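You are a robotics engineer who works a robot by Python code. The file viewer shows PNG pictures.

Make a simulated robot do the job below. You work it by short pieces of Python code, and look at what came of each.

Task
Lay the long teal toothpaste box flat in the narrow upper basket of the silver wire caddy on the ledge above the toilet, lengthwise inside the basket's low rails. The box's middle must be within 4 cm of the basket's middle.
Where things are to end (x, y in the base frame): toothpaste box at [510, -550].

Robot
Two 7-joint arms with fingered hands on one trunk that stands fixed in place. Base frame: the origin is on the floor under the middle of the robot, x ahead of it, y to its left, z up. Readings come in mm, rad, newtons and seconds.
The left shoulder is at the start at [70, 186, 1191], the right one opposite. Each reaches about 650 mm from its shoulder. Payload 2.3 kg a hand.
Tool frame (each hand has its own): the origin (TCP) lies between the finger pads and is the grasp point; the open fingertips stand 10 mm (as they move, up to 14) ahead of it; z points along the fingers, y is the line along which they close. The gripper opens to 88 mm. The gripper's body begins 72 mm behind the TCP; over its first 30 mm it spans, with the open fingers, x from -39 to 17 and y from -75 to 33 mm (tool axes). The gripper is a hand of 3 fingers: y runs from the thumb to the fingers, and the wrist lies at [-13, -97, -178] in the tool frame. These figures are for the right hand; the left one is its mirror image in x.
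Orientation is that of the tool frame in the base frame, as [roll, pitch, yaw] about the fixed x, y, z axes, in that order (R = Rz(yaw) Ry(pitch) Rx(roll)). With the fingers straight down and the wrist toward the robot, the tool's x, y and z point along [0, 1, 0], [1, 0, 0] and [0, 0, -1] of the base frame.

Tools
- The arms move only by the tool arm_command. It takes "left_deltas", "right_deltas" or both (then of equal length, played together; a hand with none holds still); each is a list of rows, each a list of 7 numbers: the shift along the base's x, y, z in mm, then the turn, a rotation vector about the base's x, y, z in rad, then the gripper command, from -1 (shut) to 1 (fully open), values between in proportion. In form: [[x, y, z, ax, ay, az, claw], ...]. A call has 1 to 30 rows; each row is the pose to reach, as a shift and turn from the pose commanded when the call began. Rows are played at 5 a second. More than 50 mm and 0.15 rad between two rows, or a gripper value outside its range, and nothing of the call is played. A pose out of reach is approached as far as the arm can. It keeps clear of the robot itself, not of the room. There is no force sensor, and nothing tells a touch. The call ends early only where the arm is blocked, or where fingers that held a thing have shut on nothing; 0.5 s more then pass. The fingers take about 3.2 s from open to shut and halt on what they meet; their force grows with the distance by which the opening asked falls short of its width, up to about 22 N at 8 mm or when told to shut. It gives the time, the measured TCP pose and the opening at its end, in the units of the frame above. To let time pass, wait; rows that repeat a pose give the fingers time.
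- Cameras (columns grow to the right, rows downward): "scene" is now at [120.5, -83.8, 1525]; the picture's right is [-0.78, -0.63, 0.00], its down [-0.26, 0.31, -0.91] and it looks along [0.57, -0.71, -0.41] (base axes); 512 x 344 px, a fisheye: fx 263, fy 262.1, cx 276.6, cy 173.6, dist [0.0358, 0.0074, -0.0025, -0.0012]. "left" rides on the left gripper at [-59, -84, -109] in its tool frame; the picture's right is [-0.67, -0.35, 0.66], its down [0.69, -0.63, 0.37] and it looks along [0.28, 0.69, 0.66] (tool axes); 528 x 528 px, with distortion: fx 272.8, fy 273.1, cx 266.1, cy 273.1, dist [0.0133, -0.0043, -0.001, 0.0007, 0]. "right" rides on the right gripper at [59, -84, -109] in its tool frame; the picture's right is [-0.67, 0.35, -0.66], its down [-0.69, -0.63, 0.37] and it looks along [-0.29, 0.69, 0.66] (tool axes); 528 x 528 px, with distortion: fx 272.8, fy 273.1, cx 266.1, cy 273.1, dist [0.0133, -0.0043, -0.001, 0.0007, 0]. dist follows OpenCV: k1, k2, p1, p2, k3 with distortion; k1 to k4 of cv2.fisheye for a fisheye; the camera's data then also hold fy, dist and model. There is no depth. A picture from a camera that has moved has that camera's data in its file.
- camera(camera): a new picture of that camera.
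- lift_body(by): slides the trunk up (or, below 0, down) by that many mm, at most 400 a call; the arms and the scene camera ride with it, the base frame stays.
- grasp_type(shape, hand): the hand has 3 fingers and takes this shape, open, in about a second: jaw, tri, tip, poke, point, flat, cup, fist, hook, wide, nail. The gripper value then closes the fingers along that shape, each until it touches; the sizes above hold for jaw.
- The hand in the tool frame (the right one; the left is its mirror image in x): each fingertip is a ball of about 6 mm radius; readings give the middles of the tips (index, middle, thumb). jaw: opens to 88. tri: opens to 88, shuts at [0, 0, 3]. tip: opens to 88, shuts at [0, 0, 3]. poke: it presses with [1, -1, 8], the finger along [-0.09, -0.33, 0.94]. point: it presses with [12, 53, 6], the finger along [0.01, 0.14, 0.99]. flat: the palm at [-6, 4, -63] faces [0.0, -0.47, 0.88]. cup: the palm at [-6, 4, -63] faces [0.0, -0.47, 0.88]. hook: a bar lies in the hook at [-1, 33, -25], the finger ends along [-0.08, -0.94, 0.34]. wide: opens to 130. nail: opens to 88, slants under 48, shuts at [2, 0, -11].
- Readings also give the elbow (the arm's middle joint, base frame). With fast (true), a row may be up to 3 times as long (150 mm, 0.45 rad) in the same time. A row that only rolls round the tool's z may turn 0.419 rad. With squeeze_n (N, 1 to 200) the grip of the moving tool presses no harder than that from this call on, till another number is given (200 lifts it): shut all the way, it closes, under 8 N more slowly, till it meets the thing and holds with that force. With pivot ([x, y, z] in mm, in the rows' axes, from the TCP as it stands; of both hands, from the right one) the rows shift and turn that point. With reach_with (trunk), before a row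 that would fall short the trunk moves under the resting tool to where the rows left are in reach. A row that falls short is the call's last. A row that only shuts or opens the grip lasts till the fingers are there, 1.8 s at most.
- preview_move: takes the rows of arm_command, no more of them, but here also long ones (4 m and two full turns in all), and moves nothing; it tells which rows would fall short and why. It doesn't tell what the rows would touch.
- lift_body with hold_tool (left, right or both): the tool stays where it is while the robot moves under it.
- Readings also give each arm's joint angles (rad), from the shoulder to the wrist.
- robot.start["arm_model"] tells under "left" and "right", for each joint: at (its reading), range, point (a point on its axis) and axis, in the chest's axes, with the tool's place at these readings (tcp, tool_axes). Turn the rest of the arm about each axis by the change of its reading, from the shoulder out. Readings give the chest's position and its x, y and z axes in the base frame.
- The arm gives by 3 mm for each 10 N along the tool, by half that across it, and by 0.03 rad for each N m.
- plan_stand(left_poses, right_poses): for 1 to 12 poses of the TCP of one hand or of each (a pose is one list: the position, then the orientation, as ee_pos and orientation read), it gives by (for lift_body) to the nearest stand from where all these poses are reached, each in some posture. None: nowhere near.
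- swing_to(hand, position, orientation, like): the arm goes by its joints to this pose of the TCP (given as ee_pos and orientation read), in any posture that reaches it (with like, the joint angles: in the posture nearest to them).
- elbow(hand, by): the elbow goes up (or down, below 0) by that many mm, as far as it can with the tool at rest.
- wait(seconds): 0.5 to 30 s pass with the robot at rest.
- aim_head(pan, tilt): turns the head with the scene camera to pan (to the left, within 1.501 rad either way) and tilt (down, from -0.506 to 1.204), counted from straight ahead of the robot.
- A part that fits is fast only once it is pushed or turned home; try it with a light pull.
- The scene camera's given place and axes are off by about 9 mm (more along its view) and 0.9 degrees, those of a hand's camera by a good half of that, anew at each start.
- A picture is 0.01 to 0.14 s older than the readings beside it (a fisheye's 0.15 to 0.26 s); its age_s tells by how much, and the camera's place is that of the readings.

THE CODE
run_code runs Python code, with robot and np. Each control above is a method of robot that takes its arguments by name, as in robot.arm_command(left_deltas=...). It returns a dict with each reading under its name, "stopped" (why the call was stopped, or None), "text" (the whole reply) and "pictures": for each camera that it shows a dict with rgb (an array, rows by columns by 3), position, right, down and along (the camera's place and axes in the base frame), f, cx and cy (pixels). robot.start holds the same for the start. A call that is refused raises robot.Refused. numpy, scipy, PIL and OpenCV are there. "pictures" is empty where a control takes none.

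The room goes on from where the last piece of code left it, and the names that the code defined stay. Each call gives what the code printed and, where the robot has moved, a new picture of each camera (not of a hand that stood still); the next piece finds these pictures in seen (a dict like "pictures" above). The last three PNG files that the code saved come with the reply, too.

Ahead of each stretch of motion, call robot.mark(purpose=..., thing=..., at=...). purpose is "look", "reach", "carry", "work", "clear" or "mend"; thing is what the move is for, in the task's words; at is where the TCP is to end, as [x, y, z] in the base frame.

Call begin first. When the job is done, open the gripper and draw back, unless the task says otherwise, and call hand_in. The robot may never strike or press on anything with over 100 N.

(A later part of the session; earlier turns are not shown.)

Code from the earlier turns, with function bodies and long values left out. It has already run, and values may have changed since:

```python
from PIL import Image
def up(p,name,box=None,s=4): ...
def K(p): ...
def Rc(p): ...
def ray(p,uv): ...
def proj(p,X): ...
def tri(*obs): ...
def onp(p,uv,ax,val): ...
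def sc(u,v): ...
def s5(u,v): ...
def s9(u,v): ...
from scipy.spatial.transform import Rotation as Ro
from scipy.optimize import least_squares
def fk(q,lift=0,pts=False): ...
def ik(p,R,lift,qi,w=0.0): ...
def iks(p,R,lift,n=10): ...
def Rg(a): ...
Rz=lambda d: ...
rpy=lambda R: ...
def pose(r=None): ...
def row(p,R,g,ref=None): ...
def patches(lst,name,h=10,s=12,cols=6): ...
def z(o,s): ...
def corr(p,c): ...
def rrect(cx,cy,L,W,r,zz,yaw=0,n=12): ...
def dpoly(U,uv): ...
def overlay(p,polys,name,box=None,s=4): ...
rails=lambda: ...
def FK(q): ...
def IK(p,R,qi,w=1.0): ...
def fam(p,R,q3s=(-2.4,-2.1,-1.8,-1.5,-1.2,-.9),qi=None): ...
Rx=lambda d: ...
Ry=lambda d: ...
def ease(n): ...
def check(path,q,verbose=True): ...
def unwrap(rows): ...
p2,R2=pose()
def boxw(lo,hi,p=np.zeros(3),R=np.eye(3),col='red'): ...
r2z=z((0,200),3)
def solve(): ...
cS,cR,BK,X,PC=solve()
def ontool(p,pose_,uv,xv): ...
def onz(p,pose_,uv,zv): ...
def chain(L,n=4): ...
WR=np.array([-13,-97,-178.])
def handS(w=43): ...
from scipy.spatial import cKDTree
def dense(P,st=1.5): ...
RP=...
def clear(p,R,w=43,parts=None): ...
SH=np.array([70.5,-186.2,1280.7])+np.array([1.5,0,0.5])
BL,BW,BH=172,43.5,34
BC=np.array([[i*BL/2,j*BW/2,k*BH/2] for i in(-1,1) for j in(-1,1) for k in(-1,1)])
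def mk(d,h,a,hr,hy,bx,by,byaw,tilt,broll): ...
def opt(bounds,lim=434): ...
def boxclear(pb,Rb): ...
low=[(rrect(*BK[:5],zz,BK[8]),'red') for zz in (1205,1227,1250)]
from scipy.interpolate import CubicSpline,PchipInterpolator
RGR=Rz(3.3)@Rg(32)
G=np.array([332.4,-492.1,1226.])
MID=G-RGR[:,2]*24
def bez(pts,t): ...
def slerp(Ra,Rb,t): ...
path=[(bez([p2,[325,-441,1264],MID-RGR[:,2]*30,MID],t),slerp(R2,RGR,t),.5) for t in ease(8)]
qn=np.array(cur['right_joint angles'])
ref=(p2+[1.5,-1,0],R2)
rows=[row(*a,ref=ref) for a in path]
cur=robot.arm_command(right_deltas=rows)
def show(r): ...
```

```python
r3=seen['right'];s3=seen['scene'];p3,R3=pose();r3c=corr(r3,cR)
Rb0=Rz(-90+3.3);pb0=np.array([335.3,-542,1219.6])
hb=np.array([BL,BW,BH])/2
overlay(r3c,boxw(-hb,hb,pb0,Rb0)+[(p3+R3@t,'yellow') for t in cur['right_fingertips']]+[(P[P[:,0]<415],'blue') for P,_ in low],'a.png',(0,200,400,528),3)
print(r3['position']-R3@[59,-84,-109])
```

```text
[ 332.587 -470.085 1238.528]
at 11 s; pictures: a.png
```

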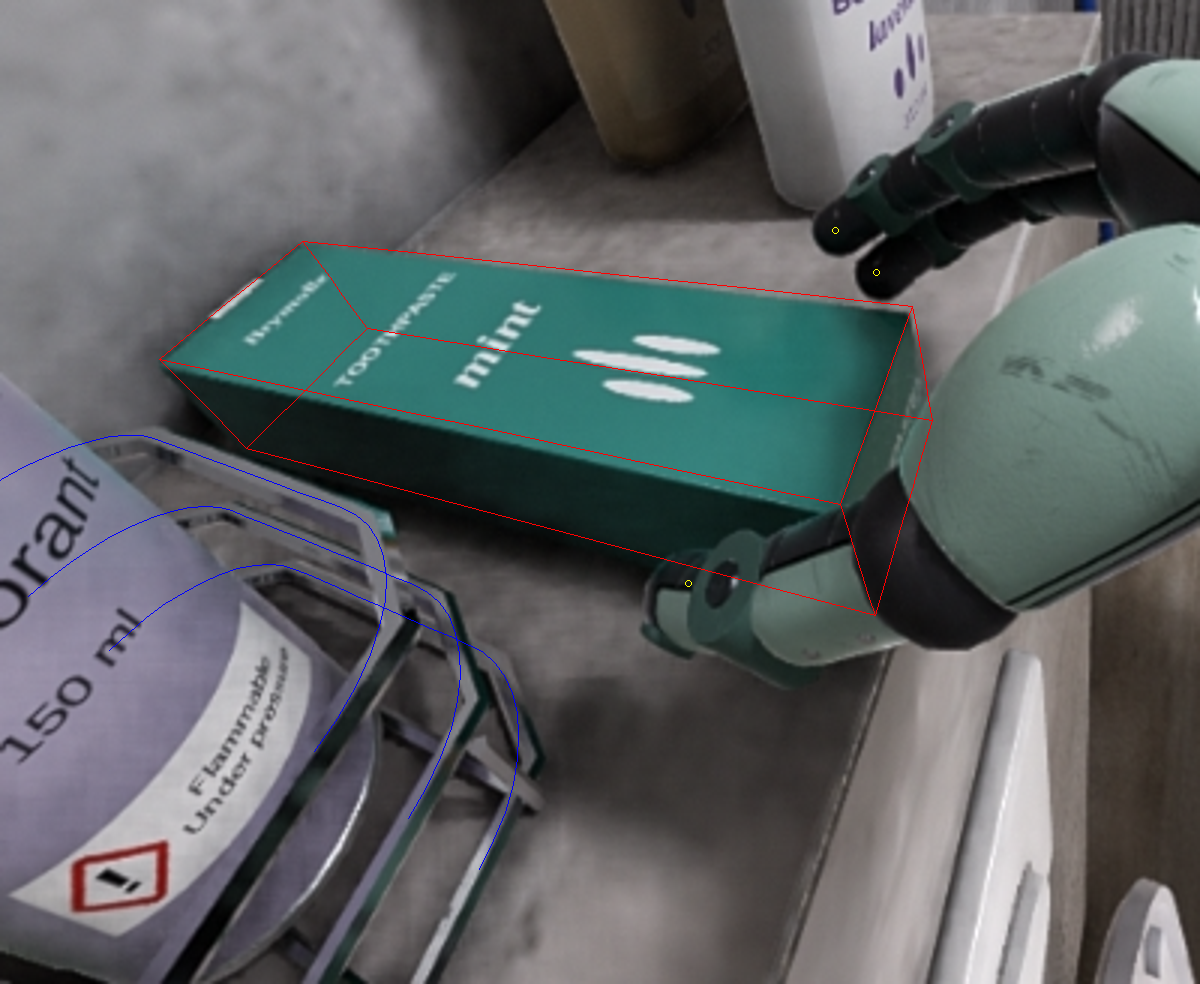

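```python
d=G-p3+np.array([0,-0.5,-0.5])
rows=[[*(d*t),0,0,0,g] for t,g in ((.35,.47),(.75,.42),(1,.36),(1,-1),(1,-1))]
cur=robot.arm_command(right_deltas=[list(map(float,r)) for r in rows],squeeze_n=20)
show(cur)
r4=robot.camera(camera='right')['pictures']['right'];p4,R4=pose()
overlay(corr(r4,cR),boxw(-hb,hb,pb0,Rb0)+[(p4+R4@t,'yellow') for t in cur['right_fingertips']],'a.png',(0,200,400,528),3)
```

```text
stopped None
time 13.3
right_ee_pos [332.8, -492.0, 1224.6]
right_orientation [3.137, -1.006, -1.513]
right_gripper_width 37.1
right_fingertips [[5.0, 25.1, 3.7], [-9.1, 25.8, 3.3], [-0.1, -25.8, 2.0]]
right_joint angles [1.337, -0.166, -2.08, 1.337, -2.232, 1.431, -0.871]
right_elbow [294.3, -167.9, 1241.1]
chest position [6.2, -0.9, 1282.2]
["right joints allow a turn about the tool's z of: [4.363, -0.873]"]
at 13 s; pictures: scene, right, a.png
```

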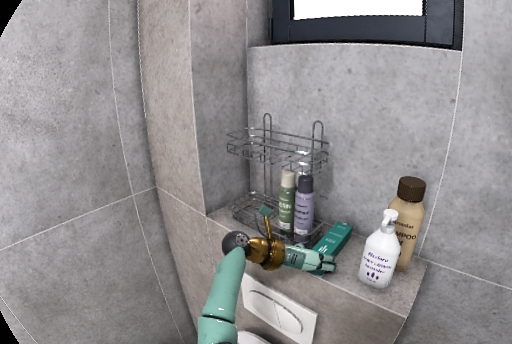

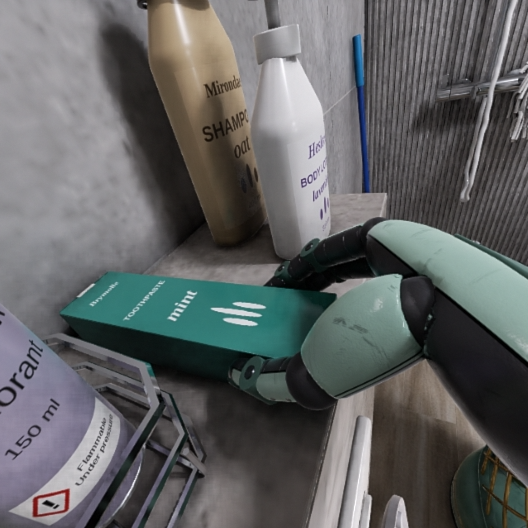

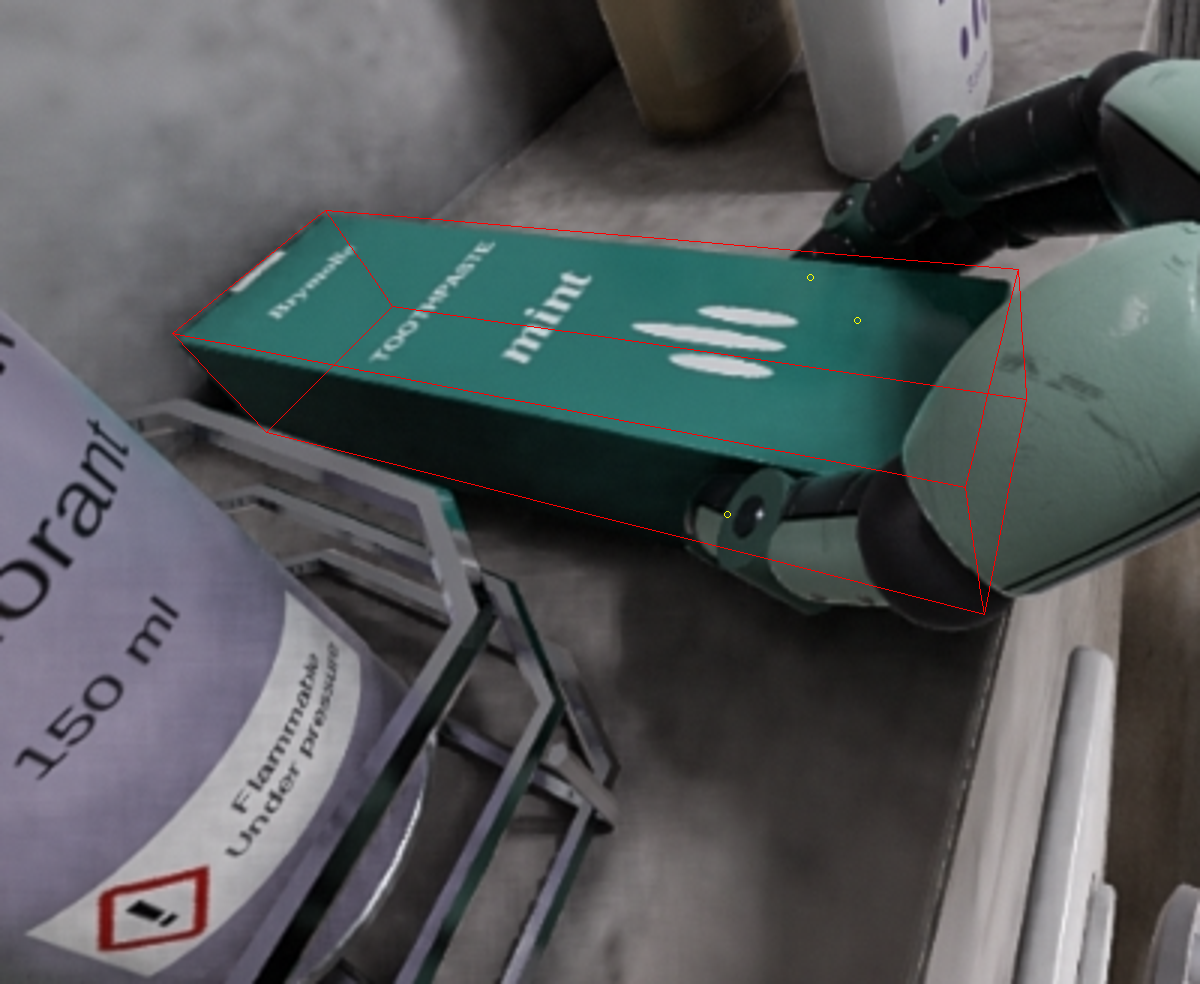

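```python
BW=42.5
hb=np.array([BL,BW,BH])/2
Rtb=R4.T@Rb0;ptb=R4.T@(pb0+[1,0,-.5]-p4);print(ptb,Rtb.T@ptb)
ALL=np.concatenate([RP]+[dense(rrect(*BK[:5],zz,BK[8])) for zz in (1205,1227,1250,1404)]+[dense(rrect(410,-543,48,48,23.9,zz),3) for zz in range(1210,1385,6)])
BOT=np.concatenate([dense(rrect(208,-514,76,46,20,zz),3) for zz in range(1205,1325,6)]+[dense(rrect(208,-501,28,58,10,zz),3) for zz in range(1325,1382,6)]+[dense(rrect(190,-595,82,56,22,zz),3) for zz in range(1205,1420,6)])
TA,TB=cKDTree(ALL),cKDTree(BOT)
def bdist(P,pb,Rb):
    L=np.abs((P-pb)@Rb)-hb
    return float((np.linalg.norm(np.maximum(L,0),axis=1)+np.minimum(L.max(1),0)).min()-2.5)
def full(path,q,w=39):
    H=np.concatenate(list(handS(w).values()));pp,Rp=pose()
    for p,R,g in path:
        q,e=IK(p,R,q);pb,Rb=p+R@ptb,R@Rtb;W=H[:,:3]@R.T+p;C=BC@Rb.T+pb
        print(p.round(),q.round(2),'e',round(e),'st',round(np.linalg.norm(p-pp)),round(Ro.from_matrix(R@Rp.T).magnitude(),2),'reach',round(np.linalg.norm(p+R@WR-SH)),
          'hand',round((TA.query(W)[0]-H[:,3]-2.5).min(),1),round((TB.query(W)[0]-H[:,3]).min()),'box',round(bdist(ALL,pb,Rb),1),round(bdist(BOT,pb,Rb)),'ymin',round(C[:,1].min()),'zmin',round(C[:,2].min()))
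        pp,Rp=p,R
def RR(yaw,a,roll=0): return Rz(yaw-90)@Rx(roll)@Rz(90)@Rg(a)
KEY=np.array([[*p4,3.3,32.3],[326,-487,1270,3.3,32],[312,-481,1340,5,32],[300,-476,1420,10,31],[300,-474,1478,22,30],[325,-482,1498,45,29],[375,-512,1498,70,28.5],[415,-538,1492,84,28.5]])
TK=np.array([0,4,8,12,16,20,24.5,29])
SP=CubicSpline(TK,KEY,bc_type='natural')
path=[(SP(t)[:3],RR(*SP(t)[3:]),-1) for t in range(1,30)]
full(path,np.array(cur['right_joint angles']))
print(robot.preview_move(right_deltas=[row(*a) for a in path]+[row([479,-554,1429],RR(90,32),-1)])['text'])
```

```text
[22.18  -0.814 45.276] [50.119  0.616 -5.5  ]
[ 332. -491. 1235.] [ 1.36 -0.15 -2.09  1.3  -2.24  1.45 -0.87] e 0 st 10 0.0 reach 377 hand 25.1 52 box 21.4 63 ymin -628 zmin 1212
[ 330. -490. 1245.] [ 1.38 -0.15 -2.1   1.3  -2.26  1.46 -0.89] e 0 st 11 0.0 reach 377 hand 26.4 51 box 22.8 62 ymin -627 zmin 1222
[ 328. -488. 1257.] [ 1.41 -0.15 -2.12  1.31 -2.27  1.46 -0.92] e 0 st 12 0.0 reach 376 hand 28.9 50 box 24.6 60 ymin -626 zmin 1234
[ 326. -487. 1270.] [ 1.44 -0.16 -2.13  1.31 -2.29  1.47 -0.95] e 0 st 13 0.0 reach 375 hand 35.3 48 box 26.6 58 ymin -624 zmin 1247
[ 323. -486. 1285.] [ 1.47 -0.16 -2.15  1.32 -2.31  1.47 -0.99] e 0 st 16 0.0 reach 375 hand 46.1 46 box 31.8 55 ymin -623 zmin 1262
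[ 320. -484. 1302.] [ 1.51 -0.16 -2.16  1.32 -2.32  1.47 -1.03] e 0 st 17 0.01 reach 374 hand 53.0 43 box 37.7 52 ymin -621 zmin 1279
[ 316. -482. 1320.] [ 1.56 -0.16 -2.18  1.32 -2.34  1.48 -1.08] e 0 st 19 0.01 reach 375 hand 57.0 40 box 40.8 49 ymin -620 zmin 1298
[ 312. -481. 1340.] [ 1.61 -0.15 -2.2   1.31 -2.36  1.48 -1.12] e 0 st 20 0.01 reach 376 hand 61.0 41 box 43.6 45 ymin -619 zmin 1317
[ 308. -480. 1360.] [ 1.66 -0.15 -2.22  1.29 -2.38  1.48 -1.17] e 0 st 21 0.02 reach 377 hand 60.5 47 box 45.9 46 ymin -617 zmin 1337
[ 305. -478. 1381.] [ 1.72 -0.15 -2.24  1.27 -2.4   1.48 -1.21] e 0 st 21 0.02 reach 380 hand 57.2 44 box 41.3 55 ymin -616 zmin 1358
[ 302. -477. 1401.] [ 1.77 -0.14 -2.26  1.24 -2.41  1.48 -1.25] e 0 st 20 0.02 reach 383 hand 57.9 46 box 40.0 57 ymin -615 zmin 1378
[ 300. -476. 1420.] [ 1.83 -0.14 -2.27  1.21 -2.42  1.47 -1.3 ] e 0 st 19 0.03 reach 386 hand 61.1 53 box 38.6 57 ymin -614 zmin 1397
[ 298. -475. 1438.] [ 1.88 -0.14 -2.28  1.19 -2.42  1.46 -1.34] e 0 st 18 0.04 reach 389 hand 64.1 63 box 35.7 63 ymin -613 zmin 1414
[ 298. -474. 1453.] [ 1.93 -0.14 -2.28  1.17 -2.42  1.45 -1.39] e 0 st 16 0.05 reach 391 hand 65.2 75 box 30.6 72 ymin -612 zmin 1430
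[ 298. -474. 1467.] [ 1.98 -0.15 -2.28  1.16 -2.4   1.42 -1.44] e 0 st 14 0.06 reach 392 hand 68.1 86 box 22.6 82 ymin -611 zmin 1443
[ 300. -474. 1478.] [ 2.02 -0.17 -2.27  1.17 -2.38  1.38 -1.5 ] e 0 st 11 0.07 reach 390 hand 71.2 97 box 16.3 90 ymin -609 zmin 1454
[ 304. -475. 1486.] [ 2.06 -0.19 -2.25  1.21 -2.34  1.32 -1.58] e 0 st 9 0.09 reach 387 hand 73.2 106 box 18.8 97 ymin -606 zmin 1462
[ 309. -476. 1492.] [ 2.1  -0.21 -2.22  1.25 -2.29  1.26 -1.67] e 0 st 8 0.1 reach 383 hand 73.5 115 box 23.6 102 ymin -602 zmin 1468
[ 316. -478. 1496.] [ 2.14 -0.23 -2.18  1.29 -2.23  1.19 -1.78] e 0 st 8 0.11 reach 378 hand 71.9 121 box 22.3 107 ymin -598 zmin 1471
[ 325. -482. 1498.] [ 2.19 -0.23 -2.12  1.31 -2.16  1.13 -1.89] e 0 st 10 0.11 reach 375 hand 68.4 125 box 12.4 112 ymin -594 zmin 1473
[ 335. -487. 1499.] [ 2.24 -0.22 -2.06  1.32 -2.09  1.08 -2.  ] e 0 st 12 0.11 reach 374 hand 62.9 127 box 17.0 118 ymin -589 zmin 1474
[ 347. -494. 1500.] [ 2.29 -0.19 -2.    1.31 -2.02  1.04 -2.1 ] e 0 st 13 0.1 reach 375 hand 56.4 129 box 19.6 125 ymin -586 zmin 1475
[ 358. -501. 1499.] [ 2.34 -0.15 -1.94  1.28 -1.95  1.01 -2.2 ] e 0 st 14 0.1 reach 379 hand 46.6 131 box 27.8 128 ymin -582 zmin 1474
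[ 370. -508. 1498.] [ 2.38 -0.1  -1.88  1.23 -1.89  0.99 -2.28] e 0 st 14 0.09 reach 384 hand 38.0 135 box 26.1 131 ymin -580 zmin 1474
[ 380. -515. 1497.] [ 2.41 -0.04 -1.84  1.17 -1.85  0.98 -2.35] e 0 st 13 0.08 reach 390 hand 32.0 139 box 24.3 135 ymin -577 zmin 1473
[ 390. -522. 1496.] [ 2.44  0.01 -1.8   1.11 -1.82  0.98 -2.39] e 0 st 12 0.06 reach 397 hand 29.1 143 box 22.3 140 ymin -576 zmin 1471
[ 399. -527. 1495.] [ 2.45  0.07 -1.77  1.04 -1.79  0.99 -2.42] e 0 st 11 0.05 reach 404 hand 28.9 145 box 20.3 146 ymin -574 zmin 1470
[ 407. -533. 1493.] [ 2.46  0.13 -1.75  0.96 -1.78  0.99 -2.43] e 0 st 10 0.05 reach 410 hand 31.0 148 box 18.3 151 ymin -574 zmin 1469
[ 415. -538. 1492.] [ 2.47  0.2  -1.73  0.86 -1.76  1.   -2.44] e 0 st 10 0.04 reach 417 hand 30.5 147 box 16.3 157 ymin -573 zmin 1467
every row is in reach
right fingertips at the last pose, as now bent (base frame): [[484.0, -579.0, 1434.0], [477.0, -580.0, 1422.0], [481.0, -528.0, 1431.0]]
at 13 s; pictures: scene
```

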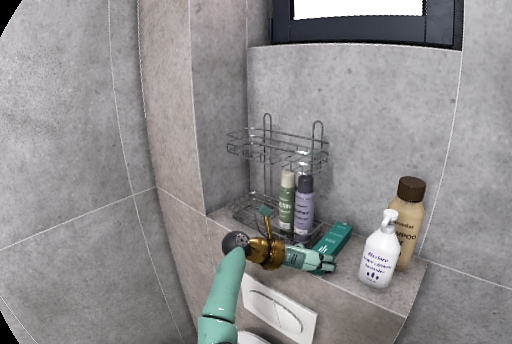

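```python
robot.mark(purpose="carry",thing="toothpaste box",at=[477,-554,1429])
cur=robot.arm_command(right_deltas=[row(*a) for a in path[:4]])
show(cur)
def look(name='a.png',extra=[],box=(0,200,400,528),s=3):
    r=robot.camera(camera='right')['pictures']['right'];p,R=pose()
    overlay(corr(r,cR),boxw(-hb,hb,p+R@ptb,R@Rtb)+[(p+R@t,'yellow') for t in cur['right_fingertips']]+extra,name,box,s)
    return r,p,R
r5,p5,R5=look()
```

```text
stopped None
time 14.6
right_ee_pos [324.5, -487.0, 1273.3]
right_orientation [3.135, -1.016, -1.503]
right_gripper_width 36.7
right_fingertips [[5.0, 25.1, 3.7], [-9.1, 25.8, 3.3], [-0.5, -25.9, 1.8]]
right_joint angles [1.436, -0.182, -2.129, 1.381, -2.292, 1.431, -0.983]
right_elbow [298.4, -160.9, 1263.2]
chest position [6.3, -1.0, 1282.2]
["right joints allow a turn about the tool's z of: [4.014, -0.698]"]
at 15 s; pictures: scene, right, a.png
```

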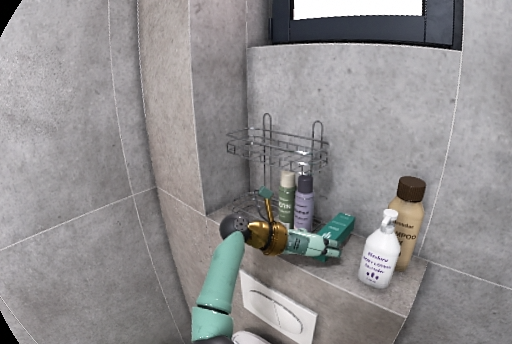

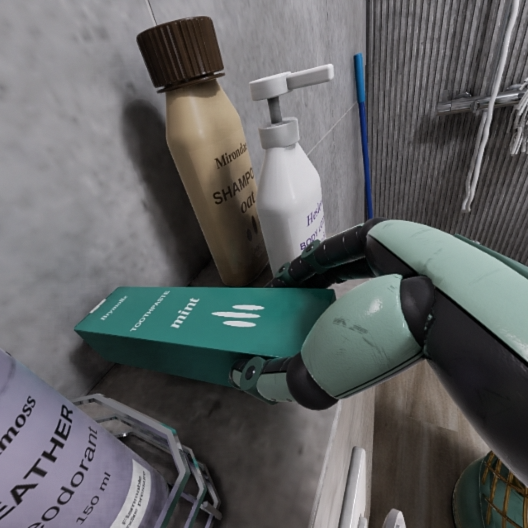

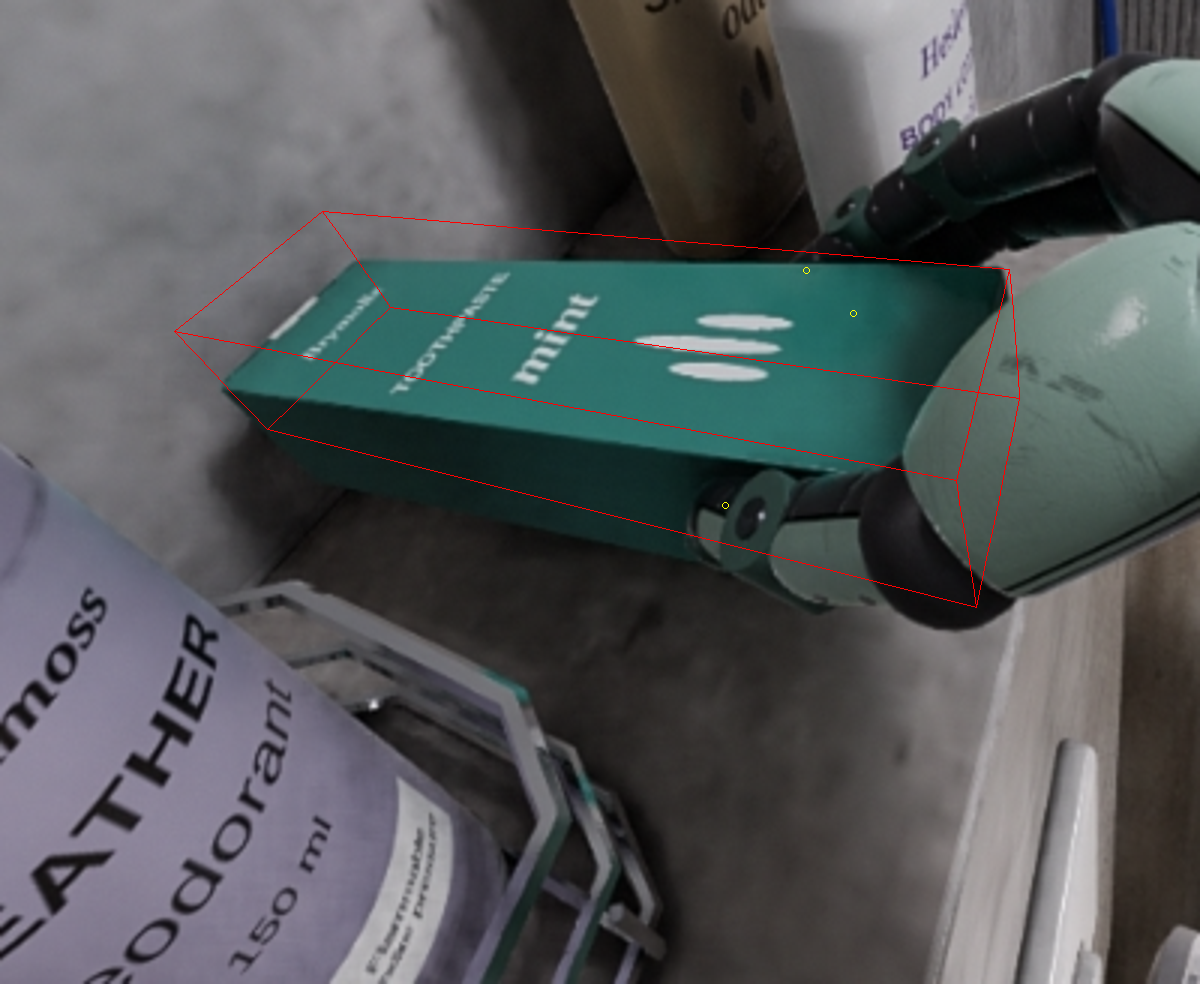

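```python
def teal(r):
    a=r['rgb'].astype(float);return (a[...,1]-a[...,0])/(a[...,1]+8)
def fitbox(r,p,R,pts):
    # pts: list of (sign triple, pixel)
    c=corr(r,cR)
    def mkb(x):
        D=Ro.from_rotvec(x[:3]).as_matrix();return D@ptb+x[3:],D@Rtb
    def f(x):
        pt,Rt=mkb(x)
        return np.r_[np.concatenate([proj(c,p+R@(pt+Rt@(hb*s)))[0]-uv for s,uv in pts]),x[3:]/1.5,x[:3]/[.05,1,.05]]
    o=least_squares(f,np.zeros(6));print('rot deg',np.degrees(o.x[:3]),'shift',o.x[3:],'res',o.fun.round(1));return mkb(o.x)
pt5,Rt5=fitbox(r5,p5,R5,[((1,1,1),r2z(222,389)),((1,-1,1),r2z(358,260)),((-1,-1,1),r2z(1006,269))])
C=BC@(R5@Rt5).T+p5+R5@pt5;print(C.round())
a=robot.camera(camera='right');r6=a['pictures']['right'];print(a['text'])
im=Image.new('RGB',(1200,1050))
for i,r in enumerate((cur['pictures'].get('right',r5),r5,r6)):
    m=teal(r)[260:400,50:130]>.35;ys,xs=np.nonzero(m);print(xs.mean(),ys.mean(),m.sum())
    im.paste(Image.fromarray(r['rgb']).crop((60,262,360,349)).resize((1200,348),Image.BICUBIC),(0,350*i))
im.save('a.png')
up(seen['scene'],'b.png',(215,180,375,290),7)
```

```text
rot deg [-0.954 -6.218 -0.783] shift [-2.21  -1.706  0.042] res [ 0.3 -0.7 -0.4  0.6 -0.1 -0.4 -1.5 -1.1  0.  -0.3 -0.1 -0.3]
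[[ 302. -449. 1253.]
 [ 303. -452. 1287.]
 [ 346. -447. 1252.]
 [ 347. -450. 1286.]
 [ 312. -620. 1236.]
 [ 313. -623. 1270.]
 [ 356. -617. 1235.]
 [ 357. -621. 1269.]]
taken
59.72363041700736 66.5306623058054 2446
59.72363041700736 66.5306623058054 2446
59.67079207920792 66.24257425742574 2424
at 15 s; pictures: a.png, b.png
```

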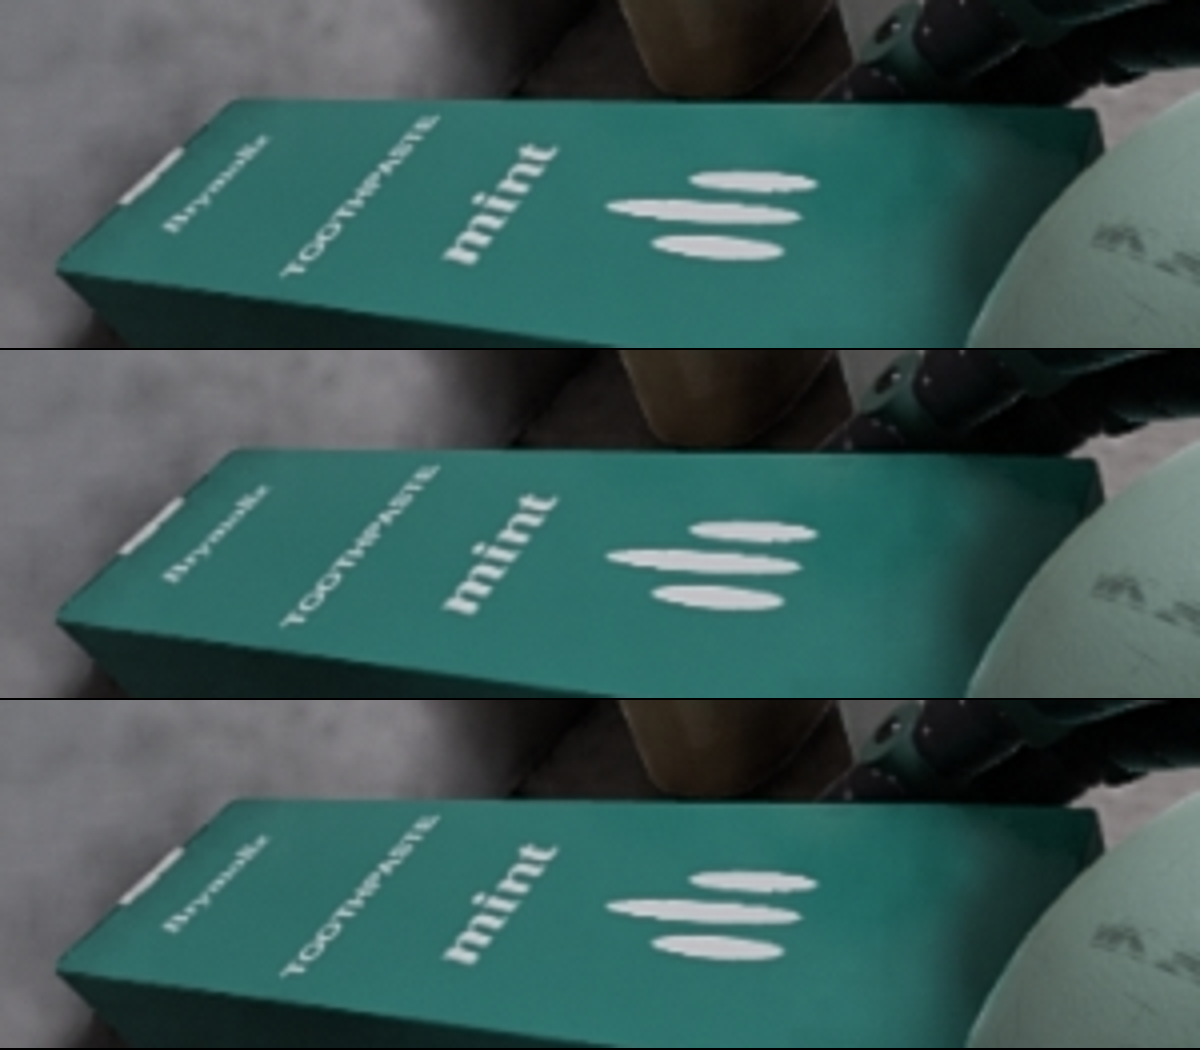

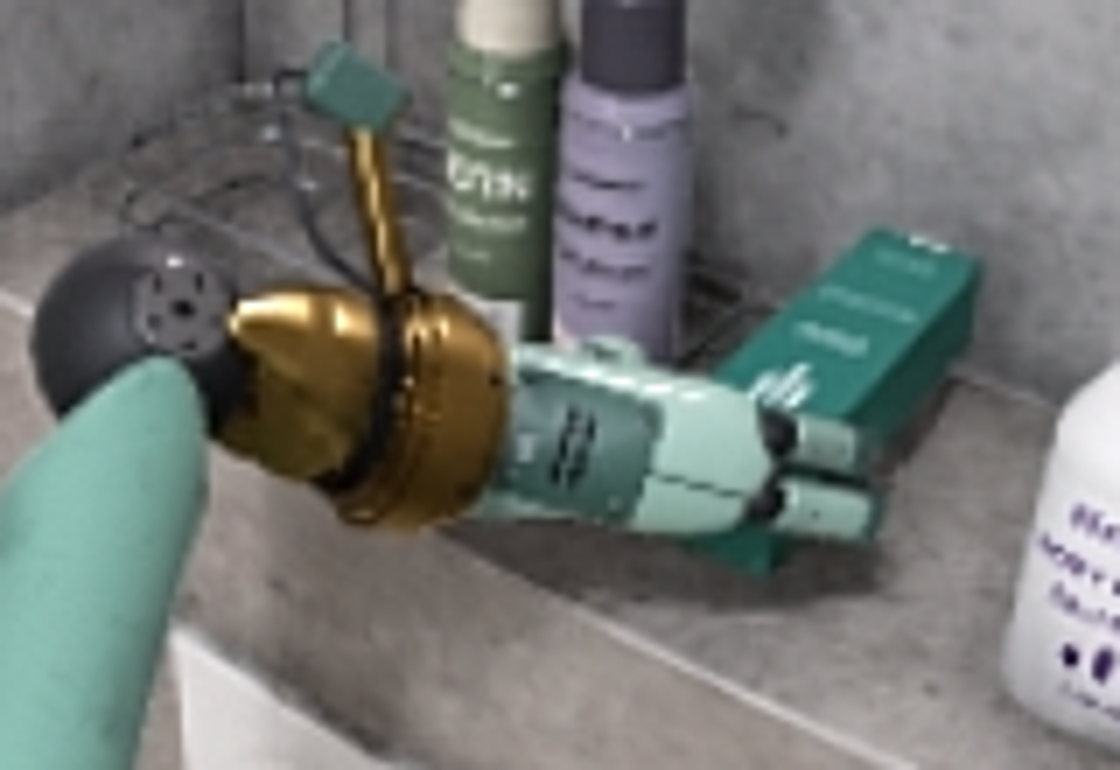

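```python
ptb,Rtb=pt5,Rt5
KEY=np.array([[*p5,3.6,31.8],[312,-480,1345,5,27],[300,-474,1425,10,25],[298,-472,1484,21,24]])
SP=CubicSpline([0,.36,.70,1],KEY,bc_type='natural')
path=[(SP(t)[:3],RR(*SP(t)[3:]),-1) for t in ease(14)]
full(path,np.array(cur['right_joint angles']))
rows=[row(*a) for a in path]
pv=robot.preview_move(right_deltas=rows)['text'];print(pv)
if pv.startswith('every'):
    cur=robot.arm_command(right_deltas=rows);show(cur)
    r7,p7,R7=look(extra=[(P[P[:,0]<470],'blue') for P,_ in rails()])
```

```text
[ 323. -486. 1283.] [ 1.46 -0.17 -2.14  1.34 -2.31  1.45 -0.98] e 0 st 10 0.01 reach 372 hand 44.6 45 box 28.5 56 ymin -622 zmin 1246
[ 321. -485. 1294.] [ 1.47 -0.17 -2.16  1.35 -2.32  1.44 -0.99] e 0 st 11 0.02 reach 371 hand 51.4 44 box 32.3 55 ymin -621 zmin 1260
[ 319. -484. 1307.] [ 1.49 -0.18 -2.18  1.36 -2.33  1.44 -1.01] e 0 st 13 0.02 reach 370 hand 54.0 42 box 36.9 53 ymin -620 zmin 1275
[ 316. -482. 1322.] [ 1.52 -0.18 -2.2   1.36 -2.35  1.43 -1.04] e 0 st 15 0.02 reach 369 hand 57.0 41 box 39.1 50 ymin -619 zmin 1292
[ 313. -481. 1339.] [ 1.55 -0.18 -2.22  1.36 -2.36  1.42 -1.06] e 0 st 17 0.02 reach 369 hand 60.3 42 box 41.4 47 ymin -617 zmin 1311
[ 310. -479. 1358.] [ 1.59 -0.18 -2.24  1.36 -2.38  1.42 -1.1 ] e 0 st 19 0.02 reach 370 hand 62.3 47 box 43.8 47 ymin -615 zmin 1332
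[ 306. -477. 1378.] [ 1.64 -0.18 -2.26  1.35 -2.4   1.41 -1.14] e 0 st 21 0.02 reach 371 hand 58.0 46 box 42.2 54 ymin -614 zmin 1353
[ 303. -476. 1399.] [ 1.69 -0.18 -2.28  1.33 -2.41  1.4  -1.19] e 0 st 21 0.02 reach 373 hand 57.8 46 box 39.6 59 ymin -613 zmin 1373
[ 301. -474. 1418.] [ 1.74 -0.18 -2.3   1.31 -2.42  1.39 -1.23] e 0 st 20 0.03 reach 375 hand 61.3 53 box 38.4 59 ymin -611 zmin 1392
[ 299. -473. 1435.] [ 1.8  -0.18 -2.3   1.3  -2.41  1.37 -1.28] e 0 st 17 0.04 reach 376 hand 63.7 62 box 35.1 64 ymin -610 zmin 1410
[ 298. -473. 1450.] [ 1.84 -0.19 -2.31  1.29 -2.41  1.35 -1.33] e 0 st 15 0.04 reach 377 hand 65.0 73 box 30.5 71 ymin -609 zmin 1425
[ 298. -472. 1463.] [ 1.89 -0.2  -2.31  1.29 -2.4   1.32 -1.38] e 0 st 13 0.04 reach 378 hand 67.7 83 box 25.1 79 ymin -608 zmin 1437
[ 298. -472. 1475.] [ 1.93 -0.2  -2.3   1.28 -2.38  1.3  -1.42] e 0 st 11 0.04 reach 379 hand 71.5 93 box 20.5 87 ymin -607 zmin 1448
[ 298. -472. 1484.] [ 1.96 -0.21 -2.3   1.28 -2.37  1.29 -1.46] e 0 st 9 0.04 reach 379 hand 75.7 101 box 20.8 94 ymin -606 zmin 1458
every row is in reach
right fingertips at the last pose, as now bent (base frame): [[278.0, -486.0, 1487.0], [275.0, -481.0, 1474.0], [324.0, -464.0, 1482.0]]
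stopped None
time 17.9
right_ee_pos [296.6, -472.1, 1484.4]
right_orientation [-3.127, -1.146, -1.221]
right_gripper_width 36.4
right_fingertips [[5.0, 25.1, 3.7], [-9.1, 25.8, 3.3], [1.1, -25.7, 2.4]]
right_joint angles [1.962, -0.22, -2.311, 1.318, -2.367, 1.278, -1.485]
right_elbow [273.7, -150.0, 1384.4]
chest position [5.9, -0.5, 1283.6]
["right joints allow a turn about the tool's z of: [3.491, -0.873]"]
at 18 s; pictures: scene, right, a.png
```

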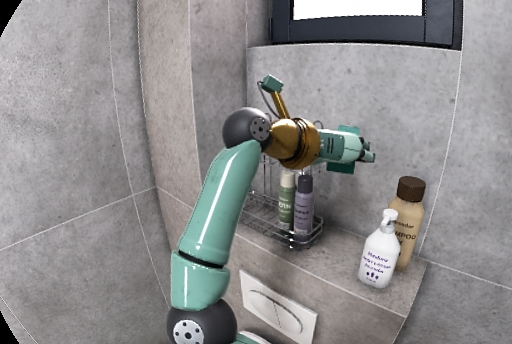

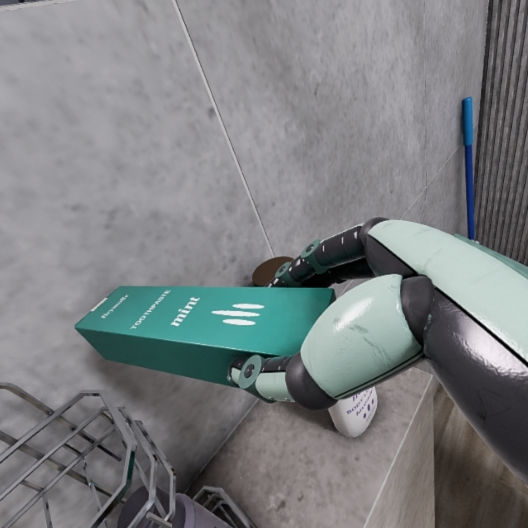

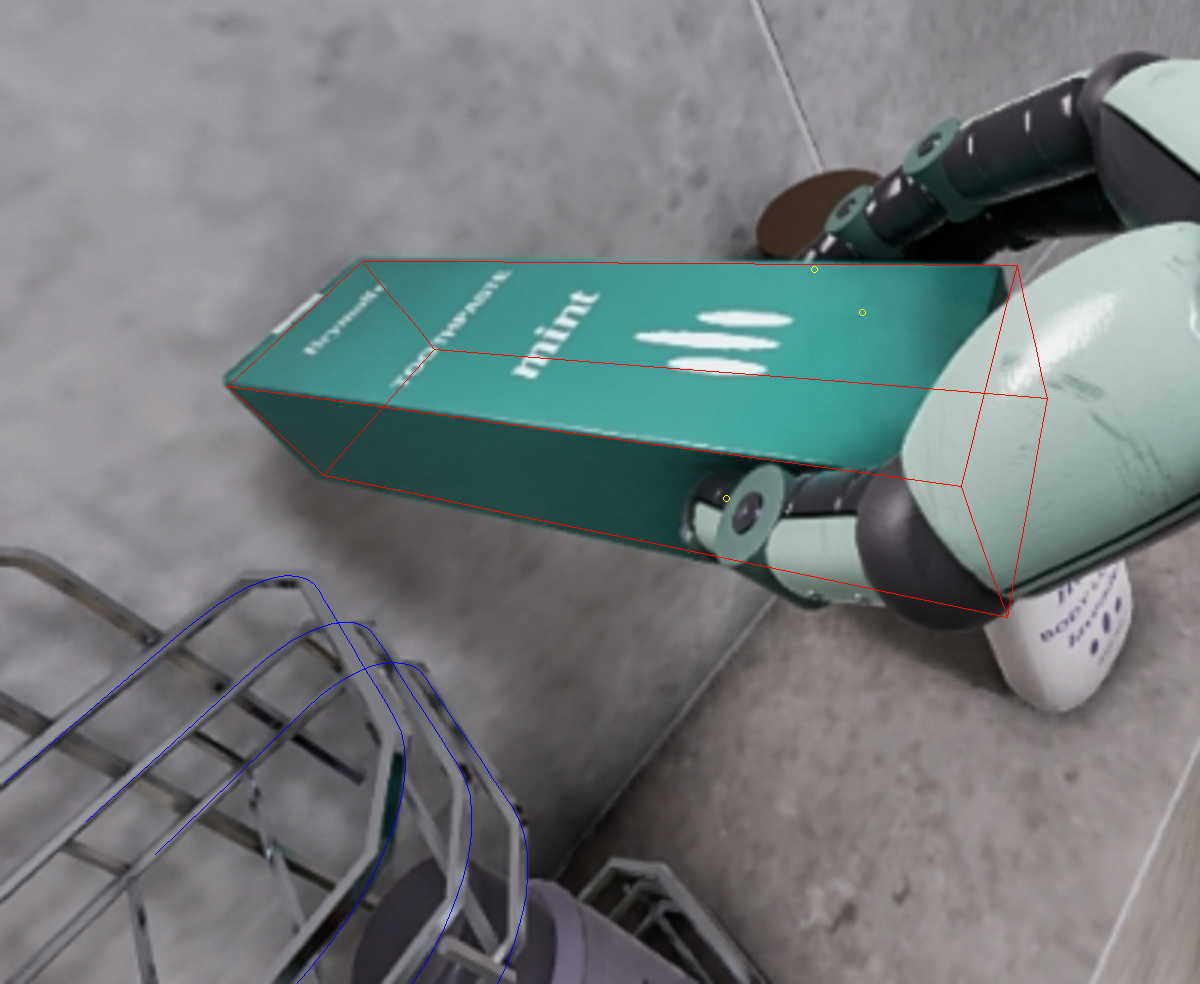

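```python
KEY=np.array([[*p7,20.8,24.3],[320,-477,1500,45,24],[378,-510,1502,71,24],[430,-545,1490,88,25]])
SP=CubicSpline([0,.3,.66,1],KEY,bc_type='natural')
path=[(SP(t)[:3],RR(*SP(t)[3:]),-1) for t in ease(14)]
full(path,np.array(cur['right_joint angles']))
rows=[row(*a) for a in path]
pv=robot.preview_move(right_deltas=rows)['text'];print(pv)
if pv.startswith('every'):
    cur=robot.arm_command(right_deltas=rows);show(cur)
    r8,p8,R8=look(extra=[(P,'blue') for P,_ in rails()])
```

```text
[ 300. -472. 1487.] [ 1.99 -0.23 -2.29  1.32 -2.33  1.24 -1.54] e 0 st 4 0.07 reach 374 hand 77.4 105 box 17.4 97 ymin -604 zmin 1461
[ 303. -472. 1491.] [ 2.02 -0.26 -2.26  1.37 -2.29  1.18 -1.62] e 0 st 5 0.08 reach 368 hand 78.0 111 box 19.3 100 ymin -600 zmin 1465
[ 308. -473. 1495.] [ 2.06 -0.29 -2.22  1.41 -2.23  1.12 -1.72] e 0 st 6 0.09 reach 363 hand 78.2 116 box 22.3 103 ymin -596 zmin 1468
[ 315. -475. 1498.] [ 2.12 -0.3  -2.17  1.45 -2.16  1.06 -1.84] e 0 st 8 0.1 reach 359 hand 77.0 122 box 25.2 108 ymin -591 zmin 1472
[ 324. -479. 1501.] [ 2.18 -0.3  -2.11  1.46 -2.08  1.01 -1.96] e 0 st 10 0.11 reach 357 hand 73.5 127 box 18.2 113 ymin -586 zmin 1475
[ 336. -485. 1503.] [ 2.25 -0.28 -2.04  1.45 -1.99  0.97 -2.08] e 0 st 14 0.11 reach 359 hand 67.3 130 box 22.4 120 ymin -581 zmin 1477
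[ 350. -493. 1504.] [ 2.31 -0.23 -1.97  1.41 -1.91  0.94 -2.2 ] e 0 st 16 0.11 reach 363 hand 55.8 132 box 29.7 130 ymin -578 zmin 1477
[ 365. -502. 1503.] [ 2.36 -0.17 -1.9   1.36 -1.83  0.93 -2.3 ] e 0 st 17 0.1 reach 370 hand 44.2 135 box 28.7 134 ymin -575 zmin 1477
[ 379. -511. 1502.] [ 2.4  -0.1  -1.84  1.28 -1.77  0.92 -2.38] e 0 st 17 0.09 reach 379 hand 36.2 141 box 26.7 138 ymin -573 zmin 1476
[ 392. -519. 1500.] [ 2.43 -0.02 -1.79  1.2  -1.72  0.92 -2.44] e 0 st 16 0.08 reach 388 hand 32.6 144 box 24.0 144 ymin -572 zmin 1474
[ 404. -527. 1497.] [ 2.44  0.05 -1.75  1.11 -1.7   0.93 -2.48] e 0 st 14 0.07 reach 397 hand 33.0 145 box 21.0 150 ymin -571 zmin 1471
[ 414. -534. 1495.] [ 2.45  0.13 -1.72  1.01 -1.68  0.94 -2.5 ] e 0 st 12 0.06 reach 406 hand 34.7 145 box 18.1 157 ymin -571 zmin 1469
[ 423. -540. 1492.] [ 2.46  0.2  -1.7   0.91 -1.67  0.95 -2.5 ] e 0 st 11 0.05 reach 414 hand 27.1 141 box 15.9 163 ymin -570 zmin 1466
[ 430. -545. 1490.] [ 2.46  0.27 -1.69  0.81 -1.66  0.97 -2.49] e 0 st 9 0.04 reach 421 hand 19.2 138 box 17.3 169 ymin -570 zmin 1464
every row is in reach
right fingertips at the last pose, as now bent (base frame): [[437.0, -570.0, 1492.0], [431.0, -571.0, 1480.0], [436.0, -519.0, 1489.0]]
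stopped None
time 21.9
right_ee_pos [432.5, -544.4, 1488.8]
right_orientation [3.134, -1.139, -0.028]
right_gripper_width 35.1
right_fingertips [[5.0, 25.1, 3.7], [-7.6, 26.0, 2.3], [-2.7, -26.1, 1.7]]
right_joint angles [2.468, 0.232, -1.684, 0.881, -1.641, 0.958, -2.543]
right_elbow [203.8, -259.8, 1454.6]
chest position [5.7, -3.9, 1282.7]
["right joints allow a turn about the tool's z of: [0.175, -0.175]"]
at 22 s; pictures: scene, right, a.png
```

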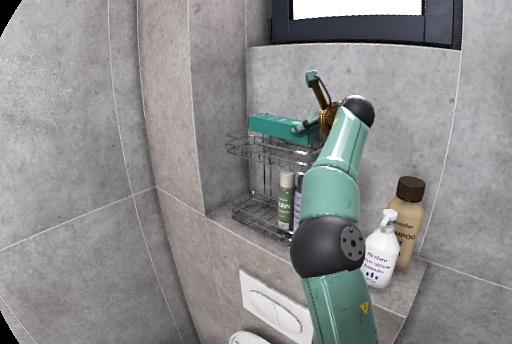

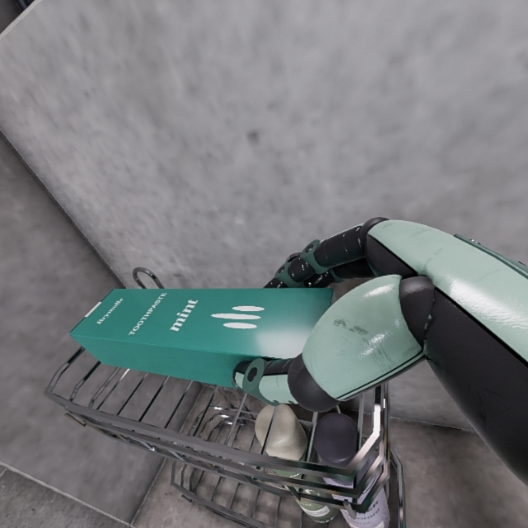

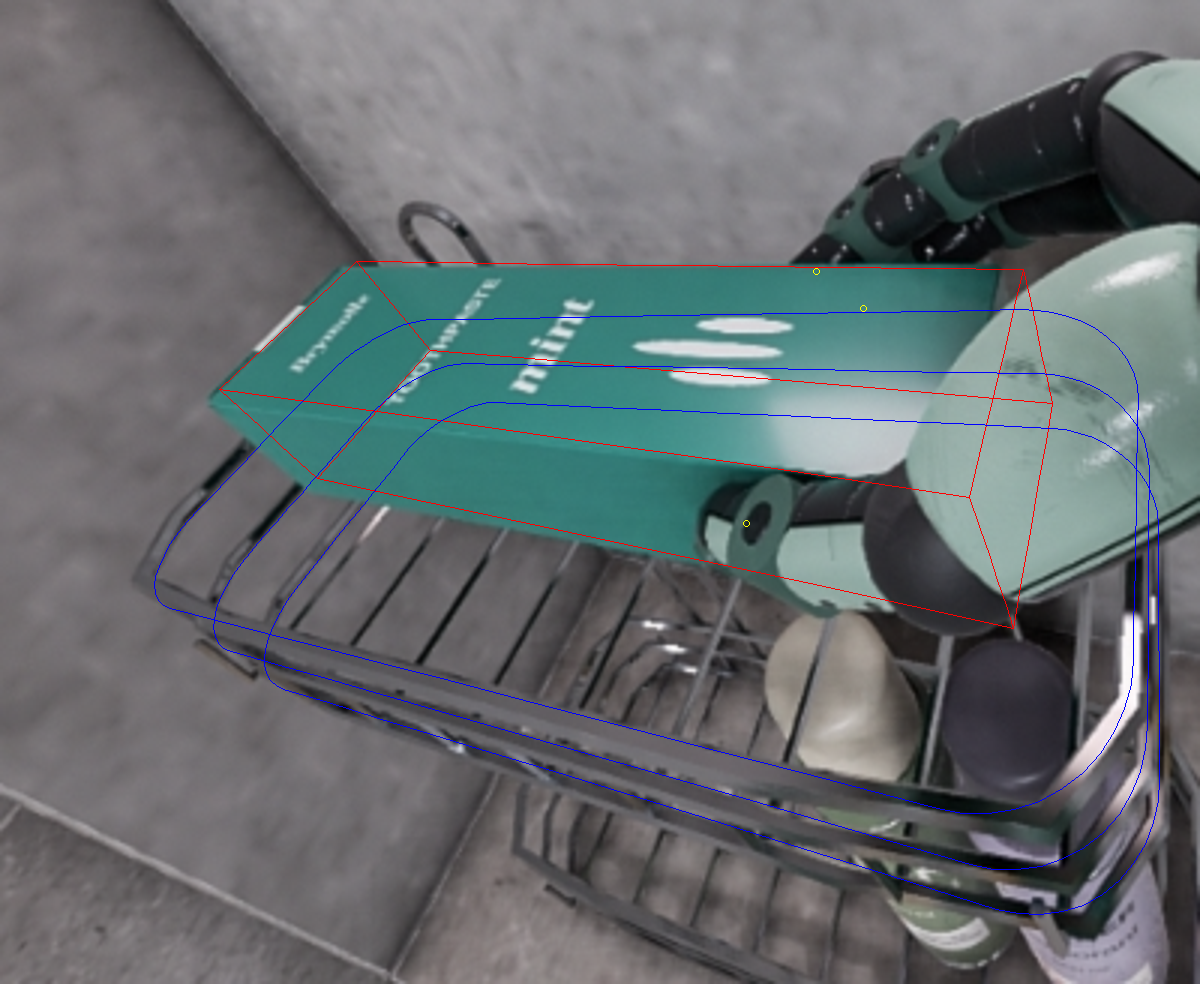

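```python
s8=seen['scene']
up(s8,'a.png',(215,90,355,190),9)
def upg(p,name,box,s,g=.7):
    q=dict(rgb=(255*(p['rgb']/255.)**g).astype('uint8'));up(q,name,box,s)
upg(r8,'b.png',(30,255,230,500),5)
upg(r8,'c.png',(220,215,420,528),4)
```

```text
at 22 s; pictures: a.png, b.png, c.png
```

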